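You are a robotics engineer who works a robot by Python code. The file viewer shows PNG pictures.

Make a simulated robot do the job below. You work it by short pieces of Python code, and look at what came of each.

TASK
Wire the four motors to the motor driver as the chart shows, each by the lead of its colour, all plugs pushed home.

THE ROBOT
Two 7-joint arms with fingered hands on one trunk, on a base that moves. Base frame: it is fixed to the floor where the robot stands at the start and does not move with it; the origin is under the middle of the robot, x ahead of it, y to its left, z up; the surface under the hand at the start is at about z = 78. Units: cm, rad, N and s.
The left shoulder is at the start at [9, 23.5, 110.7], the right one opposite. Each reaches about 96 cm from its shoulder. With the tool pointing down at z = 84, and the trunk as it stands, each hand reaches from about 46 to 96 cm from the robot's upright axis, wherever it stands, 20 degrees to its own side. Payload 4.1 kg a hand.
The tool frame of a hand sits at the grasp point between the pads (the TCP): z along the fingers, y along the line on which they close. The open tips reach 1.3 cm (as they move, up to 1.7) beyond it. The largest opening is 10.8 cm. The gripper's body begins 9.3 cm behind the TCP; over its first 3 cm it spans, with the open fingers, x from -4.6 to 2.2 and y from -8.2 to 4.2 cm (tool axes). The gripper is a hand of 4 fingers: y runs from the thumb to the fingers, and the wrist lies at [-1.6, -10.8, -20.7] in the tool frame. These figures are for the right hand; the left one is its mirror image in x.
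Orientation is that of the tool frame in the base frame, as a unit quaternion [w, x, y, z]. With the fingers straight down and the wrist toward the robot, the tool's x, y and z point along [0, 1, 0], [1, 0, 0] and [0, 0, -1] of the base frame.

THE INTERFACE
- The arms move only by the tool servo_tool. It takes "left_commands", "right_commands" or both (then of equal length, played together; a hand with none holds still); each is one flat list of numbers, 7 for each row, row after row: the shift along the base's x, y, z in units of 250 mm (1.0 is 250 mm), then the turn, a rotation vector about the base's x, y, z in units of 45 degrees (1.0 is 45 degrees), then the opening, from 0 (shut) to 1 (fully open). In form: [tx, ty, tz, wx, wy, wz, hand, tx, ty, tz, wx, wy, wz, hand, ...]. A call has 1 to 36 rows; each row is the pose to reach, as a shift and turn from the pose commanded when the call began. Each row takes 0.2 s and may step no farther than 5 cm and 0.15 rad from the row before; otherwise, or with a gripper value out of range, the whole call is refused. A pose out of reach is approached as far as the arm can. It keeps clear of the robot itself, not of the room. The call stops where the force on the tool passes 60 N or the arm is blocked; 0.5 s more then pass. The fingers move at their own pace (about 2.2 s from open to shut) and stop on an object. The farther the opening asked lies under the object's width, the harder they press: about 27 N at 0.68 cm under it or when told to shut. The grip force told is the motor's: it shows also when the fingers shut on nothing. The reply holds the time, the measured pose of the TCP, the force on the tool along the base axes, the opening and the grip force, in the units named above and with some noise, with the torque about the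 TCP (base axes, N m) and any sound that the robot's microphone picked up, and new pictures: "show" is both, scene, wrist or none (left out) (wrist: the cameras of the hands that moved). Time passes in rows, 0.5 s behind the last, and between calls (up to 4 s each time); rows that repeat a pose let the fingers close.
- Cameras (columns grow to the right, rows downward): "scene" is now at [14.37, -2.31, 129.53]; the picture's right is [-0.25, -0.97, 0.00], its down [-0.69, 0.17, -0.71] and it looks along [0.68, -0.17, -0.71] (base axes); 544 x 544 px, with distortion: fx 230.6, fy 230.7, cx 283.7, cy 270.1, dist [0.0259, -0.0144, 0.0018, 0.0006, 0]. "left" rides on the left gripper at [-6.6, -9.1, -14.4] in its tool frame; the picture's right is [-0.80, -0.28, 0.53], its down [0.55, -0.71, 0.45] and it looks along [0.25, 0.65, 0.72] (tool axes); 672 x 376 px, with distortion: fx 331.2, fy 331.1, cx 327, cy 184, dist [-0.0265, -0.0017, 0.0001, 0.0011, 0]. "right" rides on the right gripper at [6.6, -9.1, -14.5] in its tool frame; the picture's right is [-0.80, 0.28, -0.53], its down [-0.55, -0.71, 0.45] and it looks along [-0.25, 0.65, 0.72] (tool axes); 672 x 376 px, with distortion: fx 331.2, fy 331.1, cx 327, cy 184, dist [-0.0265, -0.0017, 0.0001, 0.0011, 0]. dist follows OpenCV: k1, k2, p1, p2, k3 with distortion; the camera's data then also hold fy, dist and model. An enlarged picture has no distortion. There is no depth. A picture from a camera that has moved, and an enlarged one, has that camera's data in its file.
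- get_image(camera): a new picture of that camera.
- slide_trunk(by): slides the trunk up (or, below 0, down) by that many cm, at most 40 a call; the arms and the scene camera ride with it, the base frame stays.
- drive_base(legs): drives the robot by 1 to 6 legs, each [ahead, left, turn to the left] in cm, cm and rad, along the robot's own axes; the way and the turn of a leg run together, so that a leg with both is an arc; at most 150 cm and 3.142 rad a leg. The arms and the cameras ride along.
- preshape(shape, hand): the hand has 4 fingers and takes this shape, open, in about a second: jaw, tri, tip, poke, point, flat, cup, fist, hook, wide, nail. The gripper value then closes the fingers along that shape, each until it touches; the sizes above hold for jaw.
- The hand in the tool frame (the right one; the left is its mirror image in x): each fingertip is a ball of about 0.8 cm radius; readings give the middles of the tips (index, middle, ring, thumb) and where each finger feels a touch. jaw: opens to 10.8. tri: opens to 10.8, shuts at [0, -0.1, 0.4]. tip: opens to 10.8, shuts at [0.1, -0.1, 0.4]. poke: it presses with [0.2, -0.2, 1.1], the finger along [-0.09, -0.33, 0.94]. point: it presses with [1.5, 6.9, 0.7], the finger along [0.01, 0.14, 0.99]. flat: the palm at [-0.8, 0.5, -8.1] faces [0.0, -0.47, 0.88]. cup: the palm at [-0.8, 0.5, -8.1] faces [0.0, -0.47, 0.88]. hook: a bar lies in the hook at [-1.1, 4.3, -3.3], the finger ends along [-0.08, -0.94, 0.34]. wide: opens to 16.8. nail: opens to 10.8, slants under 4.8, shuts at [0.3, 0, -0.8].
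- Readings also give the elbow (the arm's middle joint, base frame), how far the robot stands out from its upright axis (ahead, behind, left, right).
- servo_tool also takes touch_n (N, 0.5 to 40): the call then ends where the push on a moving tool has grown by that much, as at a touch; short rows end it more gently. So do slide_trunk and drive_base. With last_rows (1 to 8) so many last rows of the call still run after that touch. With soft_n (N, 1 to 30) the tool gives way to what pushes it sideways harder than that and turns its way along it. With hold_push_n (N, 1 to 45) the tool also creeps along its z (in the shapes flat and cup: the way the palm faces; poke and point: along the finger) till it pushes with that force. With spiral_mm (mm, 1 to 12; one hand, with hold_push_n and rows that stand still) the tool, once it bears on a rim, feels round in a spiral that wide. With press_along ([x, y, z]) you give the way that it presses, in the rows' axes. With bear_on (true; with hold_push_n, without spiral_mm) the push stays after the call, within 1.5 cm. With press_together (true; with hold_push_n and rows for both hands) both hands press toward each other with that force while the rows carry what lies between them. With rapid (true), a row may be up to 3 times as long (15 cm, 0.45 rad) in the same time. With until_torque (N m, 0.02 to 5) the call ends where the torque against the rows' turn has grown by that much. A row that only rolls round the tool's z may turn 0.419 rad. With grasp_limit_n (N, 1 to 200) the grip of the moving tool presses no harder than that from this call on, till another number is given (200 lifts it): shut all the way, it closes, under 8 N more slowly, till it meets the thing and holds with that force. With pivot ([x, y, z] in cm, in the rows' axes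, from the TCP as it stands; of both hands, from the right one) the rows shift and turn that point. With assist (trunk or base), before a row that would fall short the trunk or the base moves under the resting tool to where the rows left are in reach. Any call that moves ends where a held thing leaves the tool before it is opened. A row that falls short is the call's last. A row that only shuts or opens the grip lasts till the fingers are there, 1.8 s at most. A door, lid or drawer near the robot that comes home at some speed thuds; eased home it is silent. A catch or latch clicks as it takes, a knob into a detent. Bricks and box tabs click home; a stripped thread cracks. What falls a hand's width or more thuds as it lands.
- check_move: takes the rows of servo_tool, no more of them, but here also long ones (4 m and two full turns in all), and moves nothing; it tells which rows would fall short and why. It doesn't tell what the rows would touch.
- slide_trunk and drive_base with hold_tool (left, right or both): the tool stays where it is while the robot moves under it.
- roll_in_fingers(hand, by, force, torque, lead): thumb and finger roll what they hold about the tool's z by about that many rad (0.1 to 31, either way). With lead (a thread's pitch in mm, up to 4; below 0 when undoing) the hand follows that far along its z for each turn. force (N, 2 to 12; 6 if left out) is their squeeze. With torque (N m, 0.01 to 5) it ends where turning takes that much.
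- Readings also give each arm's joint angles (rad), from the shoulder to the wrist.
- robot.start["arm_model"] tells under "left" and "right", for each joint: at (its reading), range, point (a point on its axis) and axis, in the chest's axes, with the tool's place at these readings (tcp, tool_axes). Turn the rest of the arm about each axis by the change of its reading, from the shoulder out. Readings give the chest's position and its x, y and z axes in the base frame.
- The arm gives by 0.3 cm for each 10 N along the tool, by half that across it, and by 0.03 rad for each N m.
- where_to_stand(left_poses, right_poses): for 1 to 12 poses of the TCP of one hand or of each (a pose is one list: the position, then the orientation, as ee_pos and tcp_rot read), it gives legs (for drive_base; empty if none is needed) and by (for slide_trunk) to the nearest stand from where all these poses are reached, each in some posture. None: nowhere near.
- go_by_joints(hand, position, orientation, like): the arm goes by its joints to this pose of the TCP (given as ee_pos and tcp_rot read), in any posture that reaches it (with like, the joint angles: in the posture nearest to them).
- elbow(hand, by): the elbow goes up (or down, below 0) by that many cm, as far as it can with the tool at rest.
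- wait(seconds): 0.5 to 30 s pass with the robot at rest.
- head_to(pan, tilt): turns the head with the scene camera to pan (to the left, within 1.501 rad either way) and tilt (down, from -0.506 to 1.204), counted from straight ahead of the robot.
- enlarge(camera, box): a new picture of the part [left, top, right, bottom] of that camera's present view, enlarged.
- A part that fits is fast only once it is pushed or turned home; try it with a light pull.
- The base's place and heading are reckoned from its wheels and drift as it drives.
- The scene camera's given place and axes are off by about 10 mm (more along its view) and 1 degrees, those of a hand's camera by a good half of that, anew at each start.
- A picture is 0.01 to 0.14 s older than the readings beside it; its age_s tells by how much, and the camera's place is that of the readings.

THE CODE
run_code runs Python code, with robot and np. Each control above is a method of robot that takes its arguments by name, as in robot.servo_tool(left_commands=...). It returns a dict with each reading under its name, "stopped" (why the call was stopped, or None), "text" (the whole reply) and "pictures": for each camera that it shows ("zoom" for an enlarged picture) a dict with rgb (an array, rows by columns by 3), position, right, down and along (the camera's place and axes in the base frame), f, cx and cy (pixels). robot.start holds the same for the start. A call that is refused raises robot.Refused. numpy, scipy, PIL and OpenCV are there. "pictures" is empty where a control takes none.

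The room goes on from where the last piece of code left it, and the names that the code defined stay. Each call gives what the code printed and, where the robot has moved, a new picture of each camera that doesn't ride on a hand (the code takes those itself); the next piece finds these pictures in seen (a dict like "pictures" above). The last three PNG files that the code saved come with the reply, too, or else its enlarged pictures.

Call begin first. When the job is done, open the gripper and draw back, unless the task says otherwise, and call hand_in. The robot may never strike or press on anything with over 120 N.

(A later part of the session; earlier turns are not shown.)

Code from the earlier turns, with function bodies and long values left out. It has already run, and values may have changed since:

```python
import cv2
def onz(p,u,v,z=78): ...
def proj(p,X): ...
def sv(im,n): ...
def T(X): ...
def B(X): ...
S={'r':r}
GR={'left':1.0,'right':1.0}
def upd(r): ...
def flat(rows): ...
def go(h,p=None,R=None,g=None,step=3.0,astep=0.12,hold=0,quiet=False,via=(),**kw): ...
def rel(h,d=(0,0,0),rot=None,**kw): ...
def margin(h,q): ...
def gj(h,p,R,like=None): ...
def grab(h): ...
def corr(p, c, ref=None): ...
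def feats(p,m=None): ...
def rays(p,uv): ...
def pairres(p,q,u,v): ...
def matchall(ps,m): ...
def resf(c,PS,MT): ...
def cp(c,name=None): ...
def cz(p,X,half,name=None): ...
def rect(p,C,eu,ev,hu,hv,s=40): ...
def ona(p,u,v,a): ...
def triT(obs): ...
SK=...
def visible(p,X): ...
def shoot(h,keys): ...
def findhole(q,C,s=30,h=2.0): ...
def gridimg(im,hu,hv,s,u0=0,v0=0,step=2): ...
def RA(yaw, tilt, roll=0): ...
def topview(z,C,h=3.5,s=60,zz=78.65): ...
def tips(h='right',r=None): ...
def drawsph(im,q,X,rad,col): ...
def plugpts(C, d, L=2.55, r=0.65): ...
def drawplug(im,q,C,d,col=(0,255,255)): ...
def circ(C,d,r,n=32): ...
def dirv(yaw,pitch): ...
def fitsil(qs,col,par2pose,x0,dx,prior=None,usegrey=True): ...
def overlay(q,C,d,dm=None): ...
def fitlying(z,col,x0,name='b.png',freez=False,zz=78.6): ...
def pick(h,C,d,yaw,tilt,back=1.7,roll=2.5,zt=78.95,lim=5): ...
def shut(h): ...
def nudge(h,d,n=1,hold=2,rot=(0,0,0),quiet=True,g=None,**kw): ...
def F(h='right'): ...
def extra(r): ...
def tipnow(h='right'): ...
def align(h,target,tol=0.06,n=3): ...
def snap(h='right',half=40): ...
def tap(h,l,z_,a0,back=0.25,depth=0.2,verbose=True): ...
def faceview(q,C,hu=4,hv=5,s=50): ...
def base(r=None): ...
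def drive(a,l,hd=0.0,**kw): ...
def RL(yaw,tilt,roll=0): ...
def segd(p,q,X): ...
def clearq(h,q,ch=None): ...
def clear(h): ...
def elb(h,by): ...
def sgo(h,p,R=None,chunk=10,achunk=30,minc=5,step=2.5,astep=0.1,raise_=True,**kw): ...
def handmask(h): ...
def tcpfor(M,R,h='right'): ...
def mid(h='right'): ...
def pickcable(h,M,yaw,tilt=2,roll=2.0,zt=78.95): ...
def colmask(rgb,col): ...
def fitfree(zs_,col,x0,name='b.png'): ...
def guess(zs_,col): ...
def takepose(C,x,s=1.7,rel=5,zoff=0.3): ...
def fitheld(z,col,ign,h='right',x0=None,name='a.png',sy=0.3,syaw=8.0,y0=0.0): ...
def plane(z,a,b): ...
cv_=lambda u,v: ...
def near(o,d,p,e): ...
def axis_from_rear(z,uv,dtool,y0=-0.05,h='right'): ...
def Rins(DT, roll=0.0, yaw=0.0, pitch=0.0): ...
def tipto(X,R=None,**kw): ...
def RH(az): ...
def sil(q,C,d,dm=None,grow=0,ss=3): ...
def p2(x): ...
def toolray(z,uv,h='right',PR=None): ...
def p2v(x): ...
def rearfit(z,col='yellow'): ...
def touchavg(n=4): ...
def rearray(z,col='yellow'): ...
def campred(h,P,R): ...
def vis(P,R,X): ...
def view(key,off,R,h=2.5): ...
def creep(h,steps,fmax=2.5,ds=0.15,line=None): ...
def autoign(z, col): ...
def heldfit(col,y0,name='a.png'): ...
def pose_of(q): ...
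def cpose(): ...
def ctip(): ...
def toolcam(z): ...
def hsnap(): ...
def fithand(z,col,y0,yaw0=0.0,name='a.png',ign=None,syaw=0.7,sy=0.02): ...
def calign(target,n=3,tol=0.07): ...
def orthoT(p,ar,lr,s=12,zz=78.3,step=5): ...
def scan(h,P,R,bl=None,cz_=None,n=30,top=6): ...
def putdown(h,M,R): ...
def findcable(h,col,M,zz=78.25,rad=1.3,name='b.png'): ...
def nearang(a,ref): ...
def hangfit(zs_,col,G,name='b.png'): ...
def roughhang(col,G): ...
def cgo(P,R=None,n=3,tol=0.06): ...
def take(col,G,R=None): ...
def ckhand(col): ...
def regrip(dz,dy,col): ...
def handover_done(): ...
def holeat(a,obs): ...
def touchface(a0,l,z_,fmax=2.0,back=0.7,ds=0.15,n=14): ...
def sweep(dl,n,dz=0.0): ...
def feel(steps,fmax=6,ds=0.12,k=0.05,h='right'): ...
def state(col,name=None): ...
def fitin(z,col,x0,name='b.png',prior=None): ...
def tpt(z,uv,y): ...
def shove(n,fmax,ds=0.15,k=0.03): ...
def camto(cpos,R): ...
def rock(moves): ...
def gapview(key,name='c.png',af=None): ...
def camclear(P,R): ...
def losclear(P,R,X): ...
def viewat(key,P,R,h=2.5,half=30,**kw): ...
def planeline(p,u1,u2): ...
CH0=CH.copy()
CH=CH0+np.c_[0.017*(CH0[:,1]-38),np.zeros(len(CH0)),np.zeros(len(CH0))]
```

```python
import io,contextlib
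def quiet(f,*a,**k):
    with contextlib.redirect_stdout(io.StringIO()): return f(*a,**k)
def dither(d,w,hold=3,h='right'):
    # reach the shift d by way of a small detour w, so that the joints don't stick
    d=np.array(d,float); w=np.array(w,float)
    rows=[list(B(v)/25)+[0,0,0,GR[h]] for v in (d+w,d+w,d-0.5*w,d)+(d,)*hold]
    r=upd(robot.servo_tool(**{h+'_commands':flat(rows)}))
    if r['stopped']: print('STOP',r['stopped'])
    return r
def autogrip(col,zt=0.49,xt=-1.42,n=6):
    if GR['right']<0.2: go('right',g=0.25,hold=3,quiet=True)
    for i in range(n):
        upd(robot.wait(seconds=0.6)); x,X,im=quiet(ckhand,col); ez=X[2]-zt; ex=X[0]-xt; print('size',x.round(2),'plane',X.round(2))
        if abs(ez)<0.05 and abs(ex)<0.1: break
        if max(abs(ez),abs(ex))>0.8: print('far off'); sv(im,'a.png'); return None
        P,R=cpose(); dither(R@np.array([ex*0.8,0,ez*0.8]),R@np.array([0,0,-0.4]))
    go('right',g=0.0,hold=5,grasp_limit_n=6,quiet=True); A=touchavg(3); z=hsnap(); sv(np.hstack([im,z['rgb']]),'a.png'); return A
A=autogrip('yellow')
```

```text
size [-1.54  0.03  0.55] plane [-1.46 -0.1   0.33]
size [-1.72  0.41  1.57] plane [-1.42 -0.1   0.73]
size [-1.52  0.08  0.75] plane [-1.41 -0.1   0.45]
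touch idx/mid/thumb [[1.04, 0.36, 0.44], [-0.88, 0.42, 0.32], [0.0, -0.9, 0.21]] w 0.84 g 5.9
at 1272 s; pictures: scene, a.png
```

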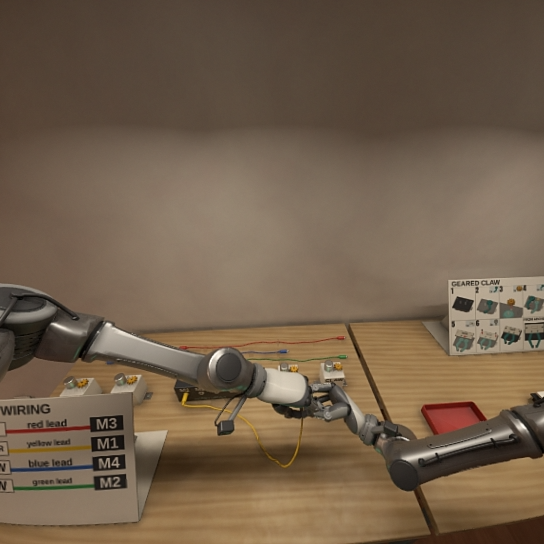

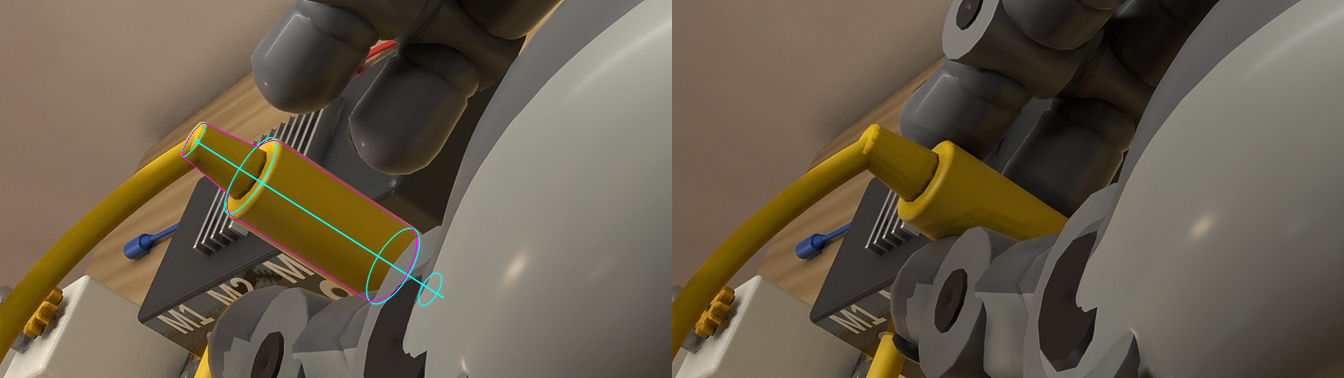

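```python
A=touchavg(6)
go('right',g=0.0,hold=4,grasp_limit_n=10,quiet=True); A=touchavg(6); z1=hsnap()
go('right',g=0.0,hold=3,grasp_limit_n=6,quiet=True); A=touchavg(4)
y0=(A[0,1]+A[1,1])/4+A[2,1]/2; TIP,DT=fithand(hsnap(),'yellow',y0)
```

```text
touch idx/mid/thumb [[0.98, 0.41, 0.39], [-0.91, 0.47, 0.31], [0.0, -0.8, 0.21]] w 0.87 g 5.9
touch idx/mid/thumb [[0.93, 0.38, 0.4], [-0.89, 0.38, 0.31], [0.0, -0.82, 0.22]] w 0.71 g 9.6
touch idx/mid/thumb [[1.01, 0.4, 0.38], [-0.91, 0.38, 0.29], [-0.0, -0.86, 0.2]] w 0.77 g 6.2
fit [ 1.357 -0.235  0.261 -0.02  -0.704] err 4.3 tip [-2.257 -0.236  0.233]
at 1283 s; pictures: scene, a.png
```

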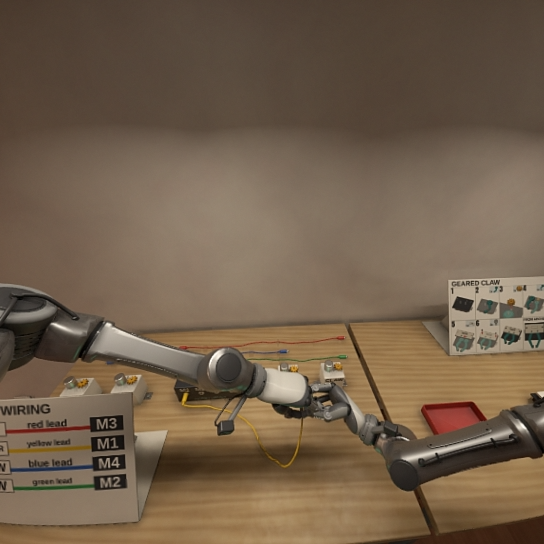

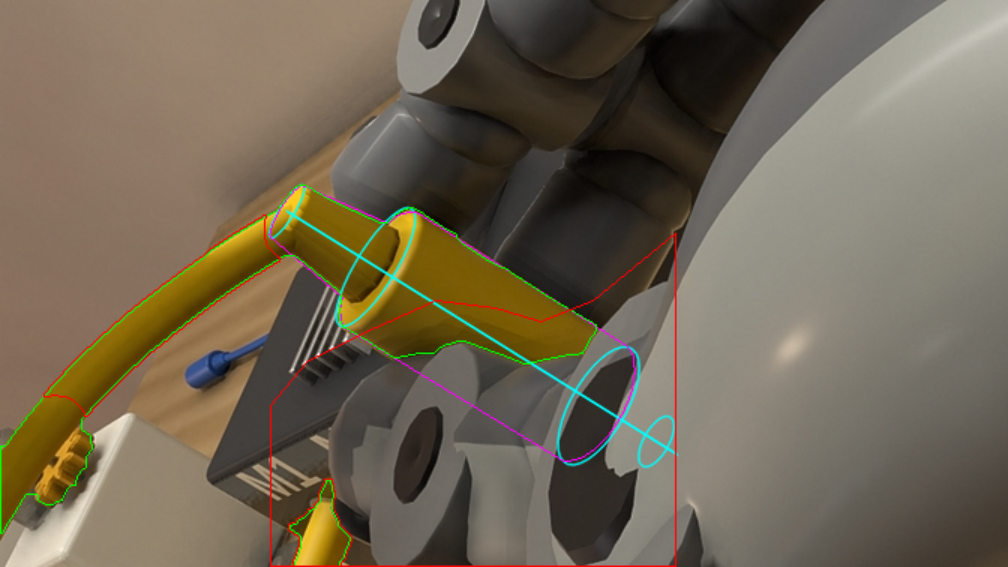

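```python
def handover_done(P=(53,-6,97)):
    go('left',g=0.22,hold=2,quiet=True); rel('left',[-1,2,5],step=2,quiet=True)
    sgo('left',[52,base()[1]+35,126],RL(-50,0),chunk=25,achunk=45,step=4)
    sgo('right',list(P),RA(90,0,0),achunk=45,astep=0.14)
handover_done(); A=touchavg(2)
r=drive(0,45,0.015); A=touchavg(2)
cp('right','a.png')
```

```text
left [ 51.94  42.34 125.87] [-50.5  -0.    0.1] elb [ 15.  65. 150.] q [ 2.08  1.68 -2.17  1.81 -0.78  0.82  2.38] {'upper': 45.8, 'fore': 34.5, 'cam': 35.7, 'hand': 25.1} []
right [52.84 -5.93 97.15] [90.1  0.2  0.2] elb [ 40. -34. 143.] q [ 1.69  0.93 -2.42  1.85  0.27  0.29  0.96] {'upper': 67.5, 'fore': 49.1, 'cam': 52.2, 'hand': 39.8} []
touch idx/mid/thumb [[0.9, 0.39, 0.31], [-0.9, 0.42, 0.3], [-0.02, -0.92, 0.26]] w 0.77 g 6.2
stopped: None t 1298.3
  left P [ 54.23  79.01 126.01] ypr [-50.7   0.1   0.4] F [0.7 1.5 0.4] Tq [ 0.01  0.   -0.02] w 2.41 g 0.0 elb [ 18. 103. 151.]
  right P [55.   30.56 96.87] ypr [90.   0.   0.2] F [0.8 0.2 0. ] Tq [-0.02 -0.02  0.  ] w 0.77 g 5.5 elb [ 42.   2. 143.]
  >> right_touch: [[0.91, 0.41, 0.26], [-0.9, 0.43, 0.34], -, [-0.01, -0.88, 0.13]]
base [-0.032 44.917  0.011]
touch idx/mid/thumb [[0.92, 0.41, 0.31], [-0.88, 0.4, 0.29], [0.04, -0.94, 0.18]] w 0.77 g 6.0
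at 1300 s; pictures: scene, a.png
```

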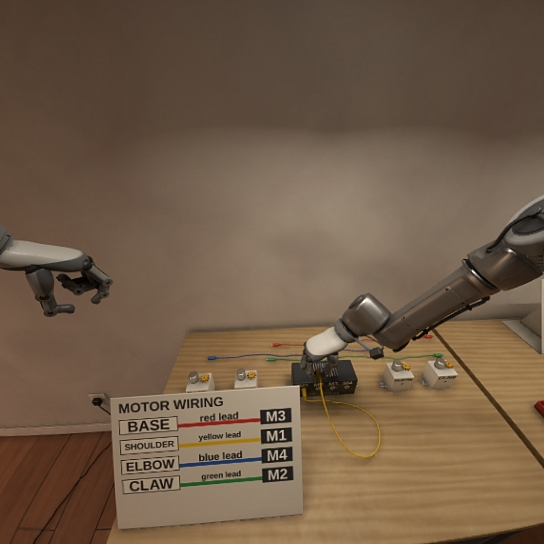

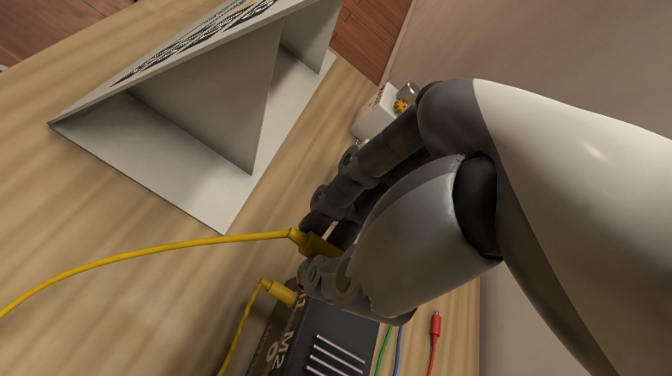

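```python
elb('right',-5)
r=sgo('left',[64,74,120],RL(-60,0),chunk=20)
X=SK['SHOULDER'].copy()
o3,i3=viewat('SHOULDER',[56.5,X[1]-14,97],RA(75,0,0))
o1,i1=viewat('SHOULDER',[56,X[1]+1.8,99],RA(60,0,0))
print(triT([o1,o3]))
for o in (o1,o3): print(T(onz(*o,82.25)),T(o[0]['position']))
sv(np.hstack([i1,i3]),'a.png'); A=touchavg(2); cp('left','b.png')
```

```text
elbow [ 41.  -1. 139.] [ 1.51  1.01 -2.13  1.72 -0.4   0.4   1.53] {'upper': 41.3, 'fore': 16.4, 'cam': 16.6, 'hand': 6.4} []
left [ 64.    73.76 119.94] [-59.8  -0.1  -0.1] elb [ 30.  97. 149.] q [ 1.82  1.35 -2.05  1.56 -0.55  0.75  2.09] {'upper': 40.1, 'fore': 30.4, 'cam': 29.5, 'hand': 24.3} []
right [56.38 39.07 96.86] [75.2  0.3  0.1] elb [ 44.   5. 140.] q [ 1.61  0.83 -2.22  1.78 -0.3   0.09  1.8 ] {'upper': 38.9, 'fore': 10.5, 'cam': 8.4, 'hand': 5.2} []
  hole [59.94  51.473 83.268]
right [56.24 54.47 98.72] [60.2 -0.1 -0.1] elb [ 47.  21. 144.] q [ 1.82  0.45 -2.3   1.78  0.01 -0.25  2.09] {'upper': 34.7, 'fore': 8.0, 'cam': 8.3, 'hand': 4.6} []
  hole [59.94 52.13 83.6 ]
(array([60.482, 52.213, 82.256]), array([0.09, 0.09]))
[60.583 52.22  82.25 ] [ 46.008  50.181 112.861]
[60.389 52.186 82.25 ] [ 47.742  32.098 110.931]
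touch idx/mid/thumb [[0.89, 0.29, 0.26], [-0.88, 0.38, 0.28], [0.01, -0.9, 0.16]] w 0.73 g 5.9
at 1316 s; pictures: scene, a.png, b.png
```

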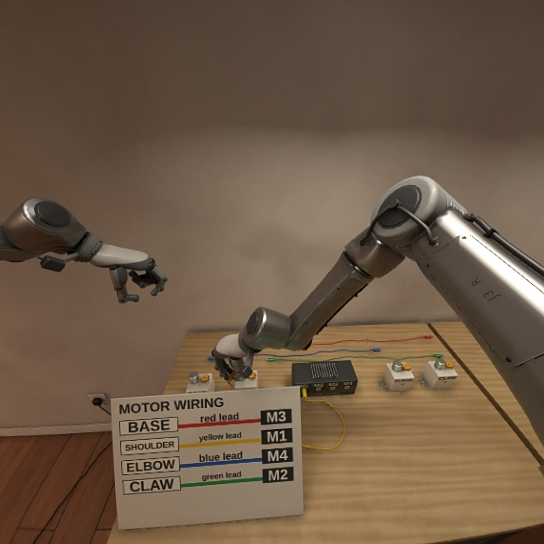

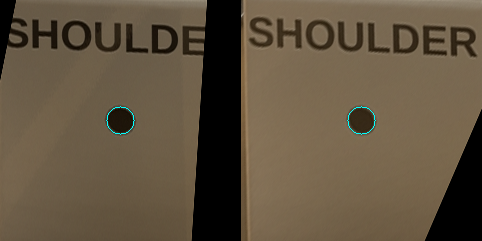

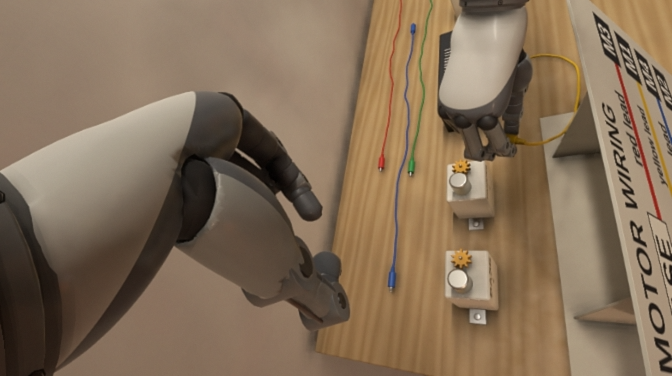

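```python
SK['SHOULDER']=np.array([60.48,52.21,82.25]); X=SK['SHOULDER'].copy()
def setchart(sh=None,yawd=0.02):
    global CH
    sh=SK['SHOULDER'] if sh is None else sh
    CH=CH0+np.c_[(sh[0]-59.94)+0.25+yawd*(CH0[:,1]-52.86),np.full(len(CH0),sh[1]-52.86),np.zeros(len(CH0))]
setchart()
r=sgo('right',[57.2,41.3,96],RA(89,0,0),touch_n=4,minc=3)
A=touchavg(4); y0=(A[0,1]+A[1,1])/4+A[2,1]/2; TIP,DT=fithand(hsnap(),'yellow',y0)
Ri=Rins(DT,roll=14,yaw=-1.2)
r=sgo('right',[57.1,41.3,85],Ri,touch_n=3,step=1.2,minc=0,raise_=False)
r=sgo('right',np.array([X[0]-1.1,X[1],83.6])-Ri@TIP,Ri,touch_n=2.5,step=0.8,minc=0,raise_=False)
p=cp('left'); cz(p,[55,48,90],110,'b.png'); cp('right','c.png'); A=touchavg(2); print(ctip())
```

```text
right [56.94 41.24 96.11] [88.8 -0.1  0.4] elb [ 45.   7. 138.] q [ 1.54  0.77 -2.12  1.62 -0.37  0.32  1.69] {'upper': 36.1, 'fore': 9.6, 'cam': 7.1, 'hand': 5.2} []
touch idx/mid/thumb [[0.89, 0.31, 0.34], [-0.97, 0.4, 0.34], [-0.02, -0.93, 0.2]] w 0.74 g 6.4
fit [ 1.376 -0.285  0.195  0.092 -1.988] err 2.5 tip [-2.274 -0.282  0.116]
right [57.21 41.23 84.99] [ 88.8 -14.2   1.9] elb [ 40.   3. 121.] q [ 1.06  0.73 -1.78  1.35 -0.29  0.46  1.27] {'upper': 30.3, 'fore': 8.4, 'cam': 8.3, 'hand': 8.9} []
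right [57.25 52.57 83.7 ] [ 88.9 -13.8   2. ] elb [ 44.  13. 119.] q [ 1.11  0.48 -1.82  1.22 -0.25  0.37  1.35] {'upper': 21.2, 'fore': 1.6, 'cam': 3.2, 'hand': 6.6} []
touch idx/mid/thumb [[0.86, 0.3, 0.34], [-1.01, 0.4, 0.34], [-0.03, -0.88, 0.24]] w 0.77 g 6.2
[59.476 52.403 83.541]
at 1337 s; pictures: scene, a.png, b.png, c.png
```

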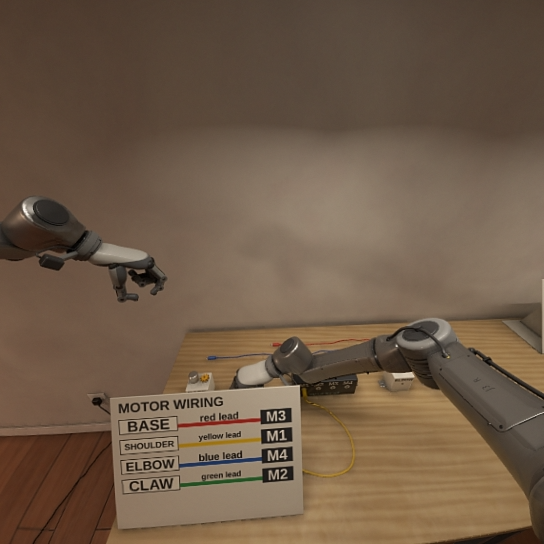

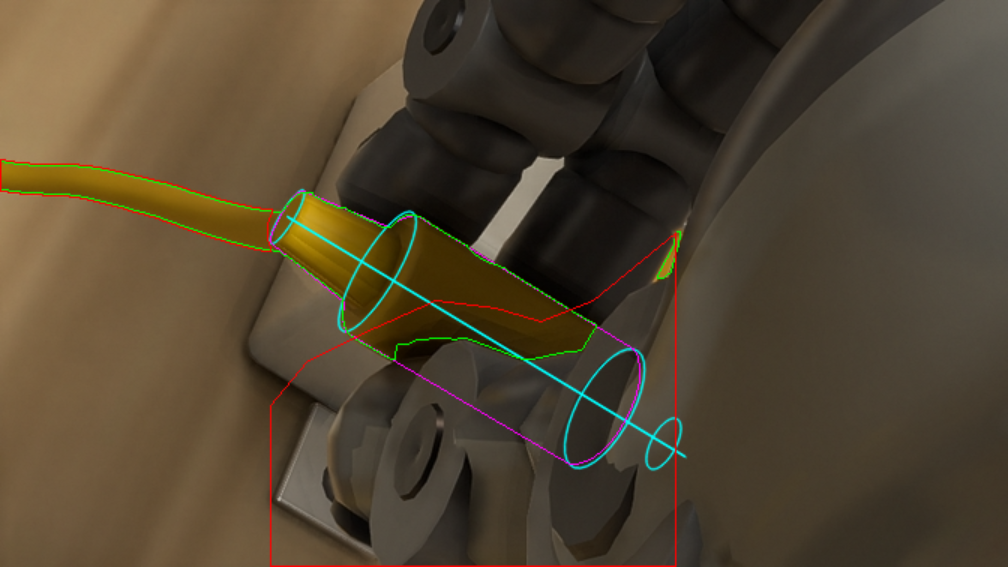

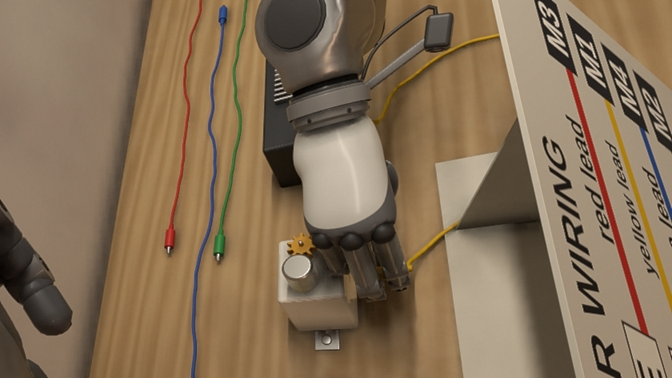

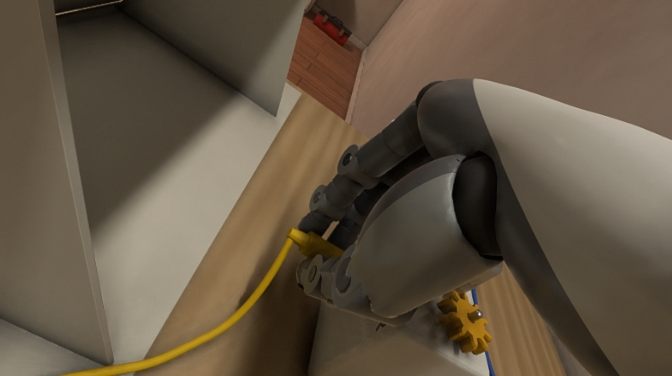

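```python
Ri=Rins(DT,roll=19,yaw=-1.2)
r=go('right',np.array([X[0]-1.0,X[1],83.2])-Ri@TIP,Ri,astep=0.04,step=0.5,touch_n=2.5,quiet=True)
r=go('right',np.array([X[0]-0.8,X[1],82.25])-Ri@TIP,Ri,step=0.3,touch_n=2.5,hold=2); print(clear('right'))
calign([X[0]-0.6,X[1],82.25])
for i in range(8):
    r=nudge('right',[0.15,0,0],hold=3); f=F(); t=r.get('right_touch'); print(ctip().round(2),f.round(1),r['right_gripper_width'],t and t[2],extra(r))
    if r['stopped'] or -f[0]>2: break
```

```text
stopped: None t 1340.2
  right P [57.4  52.65 82.6 ] ypr [ 88.4 -18.9   2.3] F [0.2 0.1 1.2] Tq [-0.01 -0.03  0.02] w 0.77 g 5.9 elb [ 41.  12. 115.]
  >> left_mean force: [-0.37, -0.04, -0.33]
  >> right_mean force: [0.27, 0.22, 0.05]
  >> right_touch: [[0.91, 0.33, 0.34], [-0.92, 0.48, 0.31], -, [-0.02, -0.86, 0.22]]
  >> right joints allow a turn about the tool's z of: [3.665, -1.222]
{'upper': 20.7, 'fore': 2.5, 'cam': 4.5, 'hand': 7.8}
tip [59.821 52.199 82.252]
[59.96 52.01 82.17] [-0.   0.   0.1] 0.77 None []
[60.11 52.01 82.27] [-0.4  0.1  0. ] 0.77 None []
[60.22 51.99 82.38] [ 0.  -0.2  0.1] 0.77 None []
[60.33 52.1  82.18] [-0.5  0.1 -0.1] 0.77 None []
[60.38 52.14 82.23] [-4.1  0.  -0.7] 0.77 None []
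at 1349 s; pictures: scene
```

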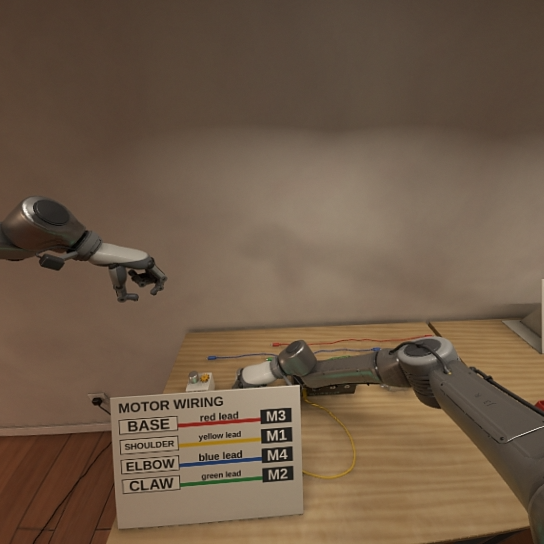

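```python
r=nudge('right',[-0.1,0,0],hold=3); print(ctip().round(2),F().round(1))
go('right',g=0.0,hold=3,grasp_limit_n=10,quiet=True); print(ctip().round(2),F().round(1))
p=cp('right'); z=cz(p,X,45); im=z['rgb'].copy()
u,v=proj(z,B(X))[0]; cv2.circle(im,(int(u),int(v)),5,(255,0,255),1); sv(im,'a.png')
state('yellow',name='b.png')
```

```text
[60.37 52.15 82.21] [-3.2 -0.3 -0.3]
[60.46 51.98 82.17] [-2.  -0.7 -0.1]
tip [60.47 52.21 82.22] yaw/pitch [-1.5  3.7] tooltip [-2.29 -0.04  0.14] F [-2.  -0.7 -0.1] g 9.4 [0.43, 0.3, None, 0.18] []
at 1352 s; pictures: scene, a.png, b.png
```

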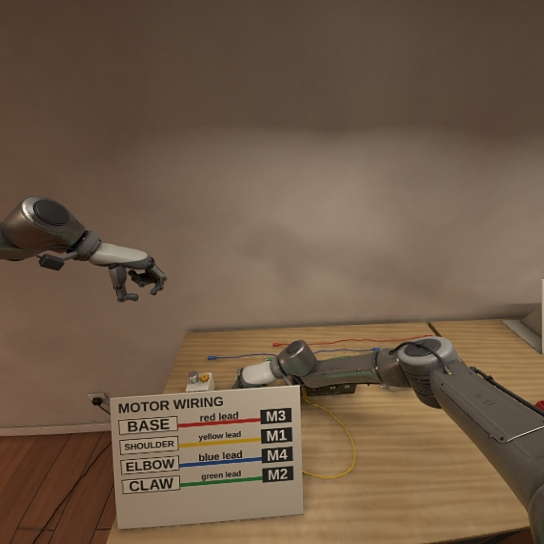

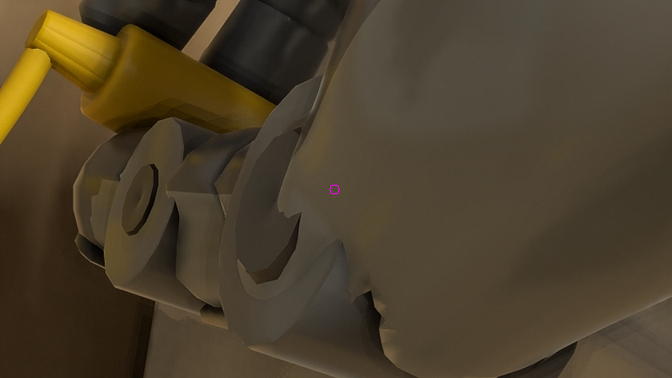

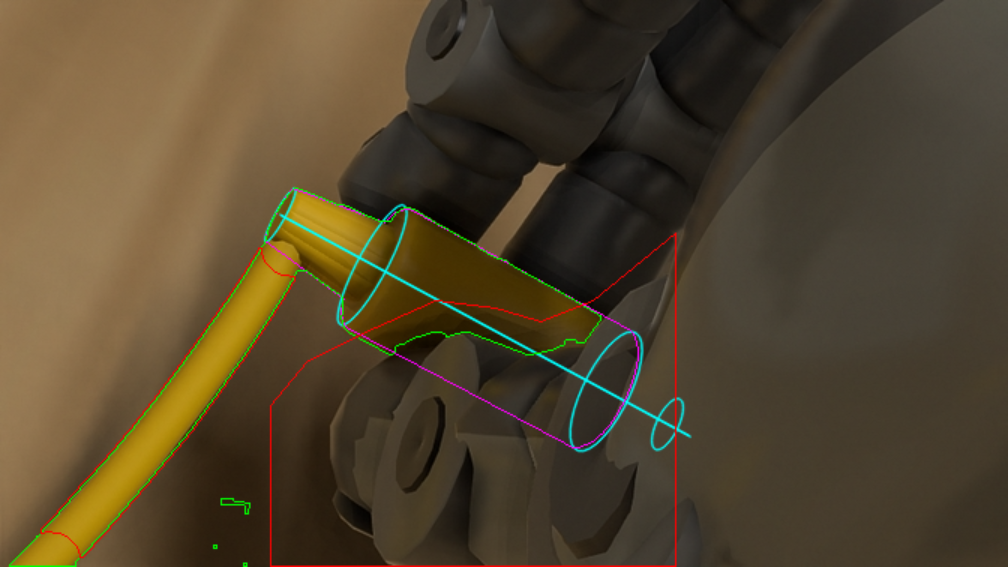

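```python
def state(col,name=None,y0=None):
    r=S['r']; t=r.get('right_touch')
    if not t or not t[3] or not t[0]: print('touch',t); sv(hsnap()['rgb'],'a.png'); return None
    T2,D2=quiet(fithand,hsnap(),col,Y0 if y0 is None else y0,syaw=3,name=name)
    P,R=cpose(); d=R@D2; tp=P+R@T2
    print('tip',tp.round(2),'yaw/pitch',np.degrees(np.arcsin(d[1:])).round(1),'tooltip',T2.round(2),'F',F().round(1),'g',r['right_grip_force'],[x and x[2] for x in t],extra(r)); return tp,d
Y0=y0
state('yellow')
print('up'); sweep(0,3,0.1); state('yellow')
```

```text
tip [60.37 51.88 82.47] yaw/pitch [-2.1  3.7] tooltip [-2.17 -0.28 -0.19] F [-2.  -0.7 -0.1] g 9.4 [0.43, 0.3, None, 0.18] []
up
[60.55 52.02 82.42] [-1.1 -0.9 -0.3] 0.71 []
[60.53 52.03 82.43] [-1.2 -0.8  0. ] 0.76 []
[60.52 51.99 82.33] [-0.9 -1.1 -0.9] 0.71 []
tip [60.46 51.89 82.51] yaw/pitch [-2.7  1.4] tooltip [-2.21 -0.33 -0.09] F [-0.9 -1.1 -0.9] g 10.3 [0.31, 0.27, None, 0.25] []
at 1356 s; pictures: scene, 1582_zoom.png, 1591_zoom.png
```

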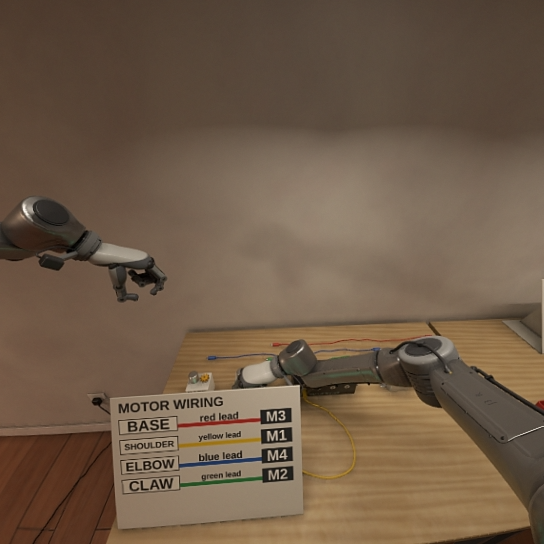

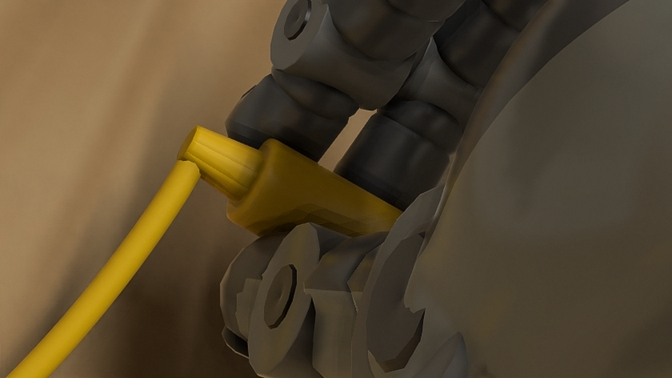

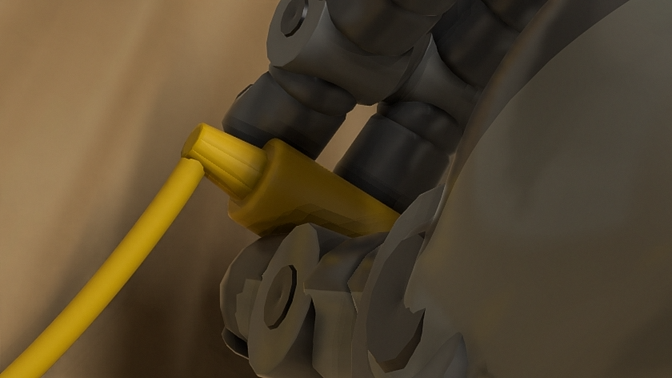

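```python
r=nudge('right',[0,-0.08,0],hold=3); print(ctip().round(2),F().round(1))
feel(6,fmax=6.5); state('yellow',name='a.png')
```

```text
[60.56 52.03 82.45] [-2.1 -0.9 -1.3]
[60.6  52.02 82.42] [-2.4 -1.1 -0.8] 0.67 9.8 [0.27, 0.35, None, 0.27] []
[60.67 52.08 82.4 ] [-3.8 -1.3 -0.5] 0.77 10.2 [0.35, 0.26, -5.39, 0.2] []
[60.76 52.   82.52] [-6.1 -0.  -0.4] 0.7 10.6 [0.27, 0.2, -5.39, 0.2] []
[60.69 51.97 82.4 ] [-6.9 -0.7 -0.8] 0.73 10.5 [0.26, 0.3, -5.42, 0.16] []
tip [60.6  51.92 82.55] yaw/pitch [-0.6 -0.2] tooltip [-2.17 -0.28 -0.04] F [-6.9 -0.7 -0.8] g 10.5 [0.26, 0.3, -5.42, 0.16] []
at 1362 s; pictures: scene, a.png
```

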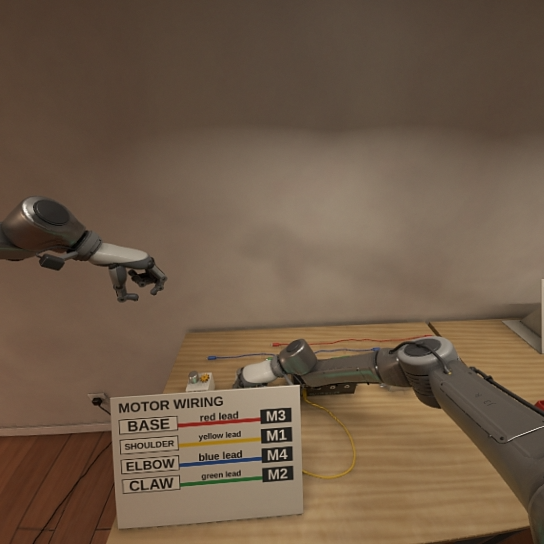

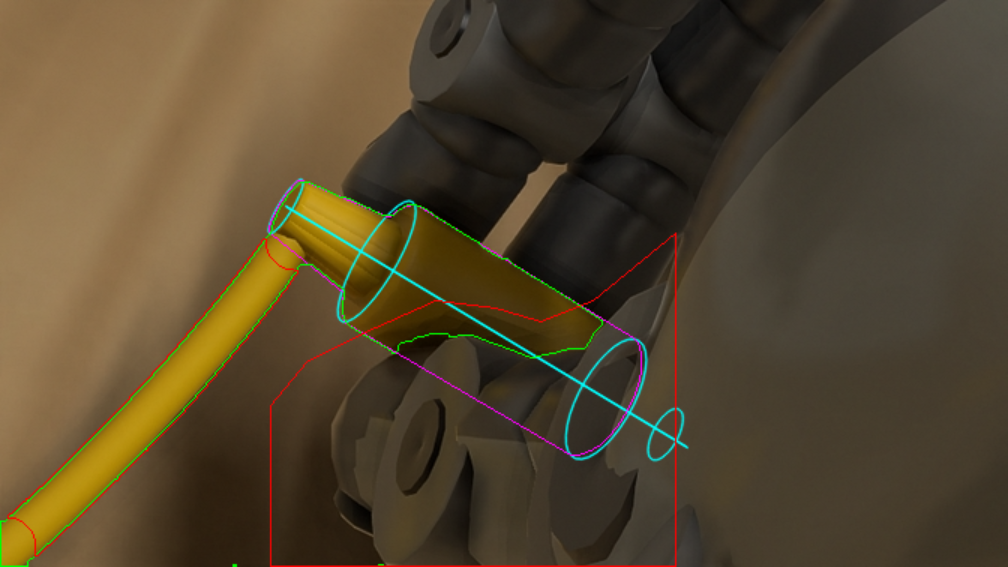

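```python
r=S['r']; P,R=cpose(); t=r['right_touch']; print(t,P, P+R@np.array(t[2]), r['right_fingertips'], P+R@np.array(r['right_fingertips'][2]))
p=cp('left'); cz(p,[61,52,86],32,'a.png'); p=cp('right'); cz(p,[62,51,86],60,'b.png')
```

```text
[[0.91, 0.36, 0.26], [-1.03, 0.39, 0.3], [-3.97, 2.66, -5.42], [-0.01, -0.79, 0.16]] [58.429 52.212 82.686] [62.618 52.925 88.53 ] [[0.89, 0.89, 0.53], [-0.9, 1.08, 0.43], [-2.65, -0.38, -7.12], [0.07, -1.34, 0.36]] [61.301 49.503 89.188]
at 1362 s; pictures: a.png, b.png
```

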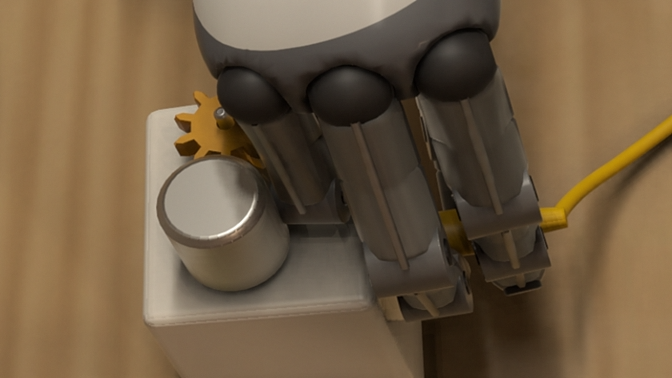

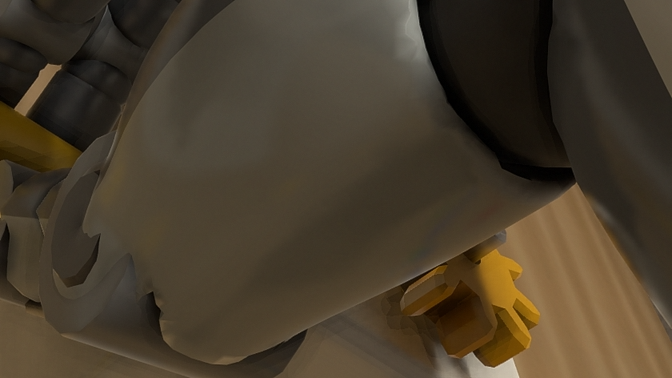

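```python
for i in range(3):
    feel(1,fmax=12,ds=0.12); st=state('yellow',name='a.png')
    if -F()[0]>11: break
```

```text
[60.72 51.95 82.39] [-9.2 -0.4 -0.3] 0.67 10.1 [0.32, 0.29, -5.41, 0.27] []
tip [60.62 51.85 82.6 ] yaw/pitch [-2.1  2.1] tooltip [-2.17 -0.31 -0.12] F [-9.2 -0.4 -0.3] g 10.1 [0.32, 0.29, -5.41, 0.27] []
[60.71 51.93 82.48] [-11.5  -0.7  -0.3] 0.72 9.9 [0.29, 0.3, -5.19, 0.23] []
tip [60.6  51.88 82.67] yaw/pitch [-0.3  1. ] tooltip [-2.15 -0.27 -0.08] F [-11.5  -0.7  -0.3] g 9.9 [0.29, 0.3, -5.19, 0.23] []
at 1365 s; pictures: scene, a.png
```

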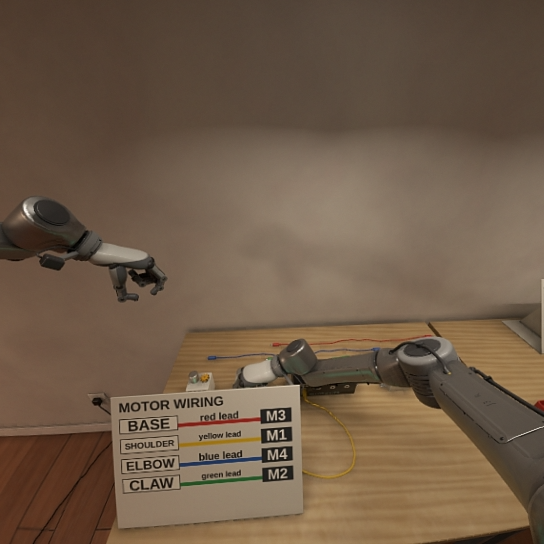

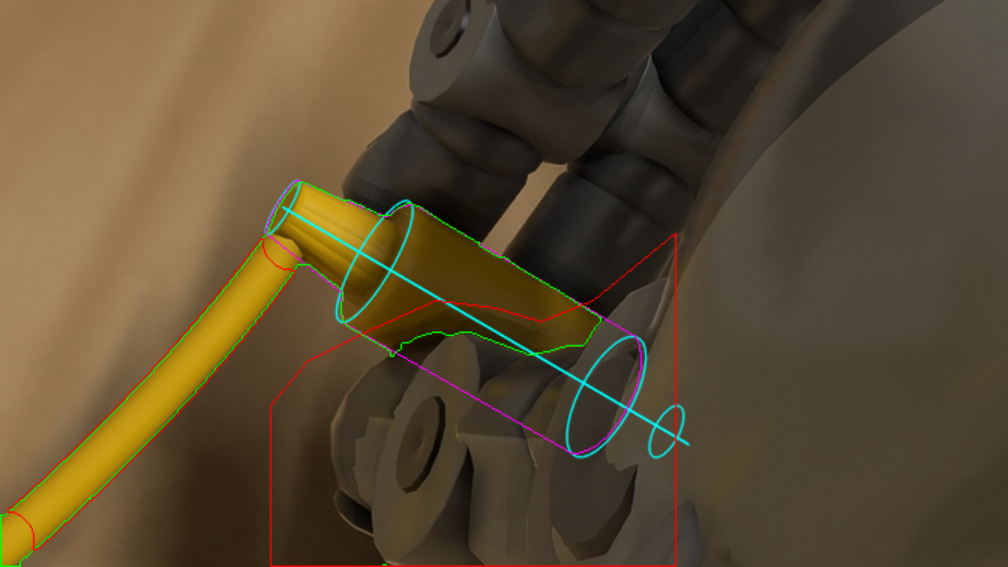

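```python
for i in range(5):
    r=nudge('right',[-0.13,0,0],hold=3); print(ctip().round(2),F().round(1),r['right_touch'][2])
    if -F()[0]<3.5: break
go('right',g=0.0,hold=2,grasp_limit_n=6,quiet=True); state('yellow')
P,R=cpose()
for i in range(3):
    r=nudge('right',[0,0,0],rot=-1.7*R[:,1],hold=3); state('yellow',name='a.png')
```

```text
[60.72 51.91 82.48] [-10.   -0.2  -0.4] [-3.97, 2.64, -5.18]
[60.72 51.88 82.48] [-7.4  0.  -0.2] [-3.88, 2.6, -4.99]
[60.81 51.99 82.45] [-3.6 -1.1 -0.4] [-3.88, 2.64, -5.14]
[60.74 51.89 82.45] [-0.8  0.9  0.1] [-3.93, 2.62, -5.0]
tip [60.68 51.82 82.71] yaw/pitch [-1.3  4.8] tooltip [-2.22 -0.24 -0.15] F [-0.5  0.8  0.4] g 4.4 [0.29, 0.37, -4.74, 0.16] []
tip [60.54 51.89 82.85] yaw/pitch [-1.7  4.8] tooltip [-2.21 -0.23 -0.13] F [-0.8  1.2  0. ] g 5.7 [0.31, 0.41, None, 0.19] []
tip [60.55 51.67 82.84] yaw/pitch [-2.3  6.6] tooltip [-2.23 -0.24 -0.17] F [ 1.   2.2 -0.6] g 6.4 [0.3, 0.29, None, 0.22] []
tip [60.74 51.91 82.69] yaw/pitch [-1.1  5.1] tooltip [-2.22 -0.22 -0.02] F [-0.8  1.6 -1.3] g 6.0 [0.21, 0.27, None, 0.26] []
at 1375 s; pictures: scene, a.png
```

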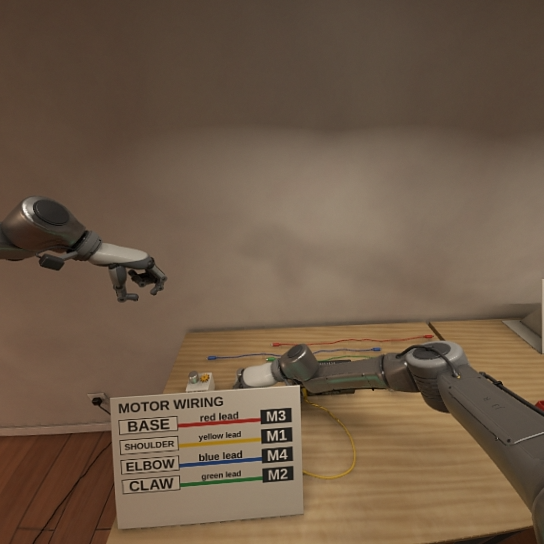

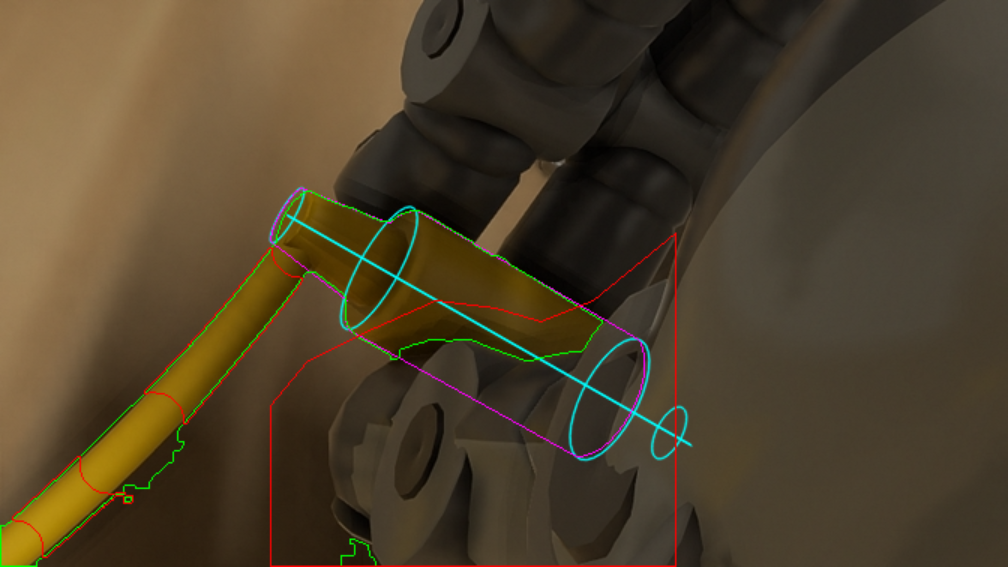

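```python
def relax(n=5,k=0.05,tol=0.5,fa=None):
    for i in range(n):
        f=F()
        if np.max(np.abs(f[1:]))<tol and (fa is None or abs(-f[0]-fa)<0.8): break
        d=np.r_[0 if fa is None else np.clip((fa+f[0])*0.04,-0.15,0.15),np.clip(k*f[1:],-0.12,0.12)]
        r=nudge('right',d,hold=4); print(' ',ctip().round(2),F().round(1))
r=upd(robot.wait(seconds=1)); relax(fa=2)
A=touchavg(4); Y0=(A[0,1]+A[1,1])/4+A[2,1]/2; state('yellow',name='a.png')
```

```text
[60.78 51.92 82.55] [-0.8  0.9 -0.4]
  [60.82 51.93 82.53] [-2.3  0.7 -0.4]
  [60.64 51.88 82.49] [-3.1 -0.2 -1. ]
  [60.7  51.94 82.55] [-3.   0.1 -0.3]
  [60.67 51.96 82.5 ] [-1.4  0.6  0.5]
touch idx/mid/thumb [[0.91, 0.29, 0.21], [-1.02, 0.5, 0.3], [-0.01, -0.92, 0.2]] w 0.75 g 5.8
tip [60.61 51.99 82.67] yaw/pitch [-1.3  5.3] tooltip [-2.22 -0.21 -0.03] F [-0.9  0.8  0.1] g 5.8 [0.19, 0.26, None, 0.17] []
at 1386 s; pictures: scene, a.png
```

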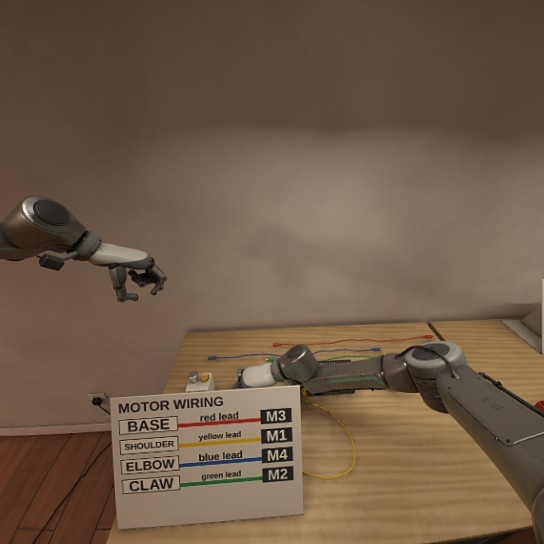

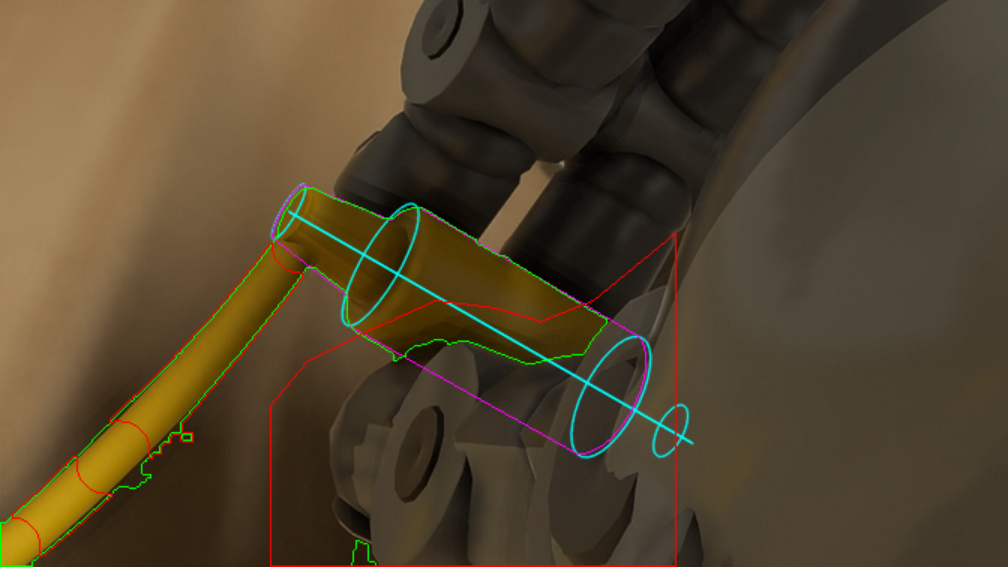

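```python
r=nudge('right',[0.04,0.1,0.13],hold=4); state('yellow')
go('right',g=0.0,hold=2,grasp_limit_n=10,quiet=True)
for i in range(6):
    feel(1,fmax=12,ds=0.12,k=0.03); st=state('yellow',name='a.png')
    if -F()[0]>7.5: break
```

```text
tip [60.72 52.06 82.46] yaw/pitch [0.3 1.1] tooltip [-2.23 -0.19  0.22] F [-0.8 -0.3 -0.3] g 5.7 [0.17, 0.28, None, 0.21] []
[60.78 51.97 82.52] [-4.1  0.1 -0.2] 0.47 10.6 [0.2, 0.22, None, 0.17] []
tip [60.73 52.03 82.48] yaw/pitch [-1.   1.6] tooltip [-2.22 -0.23  0.17] F [-4.1  0.1 -0.2] g 10.6 [0.2, 0.22, None, 0.17] []
[60.87 52.09 82.68] [-6.  -0.3 -0.7] 0.46 9.6 [0.16, 0.28, None, 0.23] []
tip [60.81 52.13 82.62] yaw/pitch [-1.5  1.2] tooltip [-2.2  -0.26  0.19] F [-6.  -0.3 -0.7] g 9.6 [0.16, 0.28, None, 0.23] []
[60.9  52.09 82.64] [-6.5 -0.8 -0.6] 0.46 9.8 [0.2, 0.29, None, 0.27] []
tip [60.8  52.13 82.63] yaw/pitch [-1.6  2.4] tooltip [-2.17 -0.25  0.14] F [-6.5 -0.8 -0.6] g 9.8 [0.2, 0.29, None, 0.27] []
[60.97 52.04 82.46] [-8.  -0.7 -0.4] 0.46 10.4 [0.2, 0.21, None, 0.22] []
tip [60.84 52.12 82.45] yaw/pitch [-0.4  2. ] tooltip [-2.14 -0.21  0.15] F [-8.  -0.7 -0.4] g 10.4 [0.2, 0.21, None, 0.22] []
at 1394 s; pictures: scene, a.png
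```

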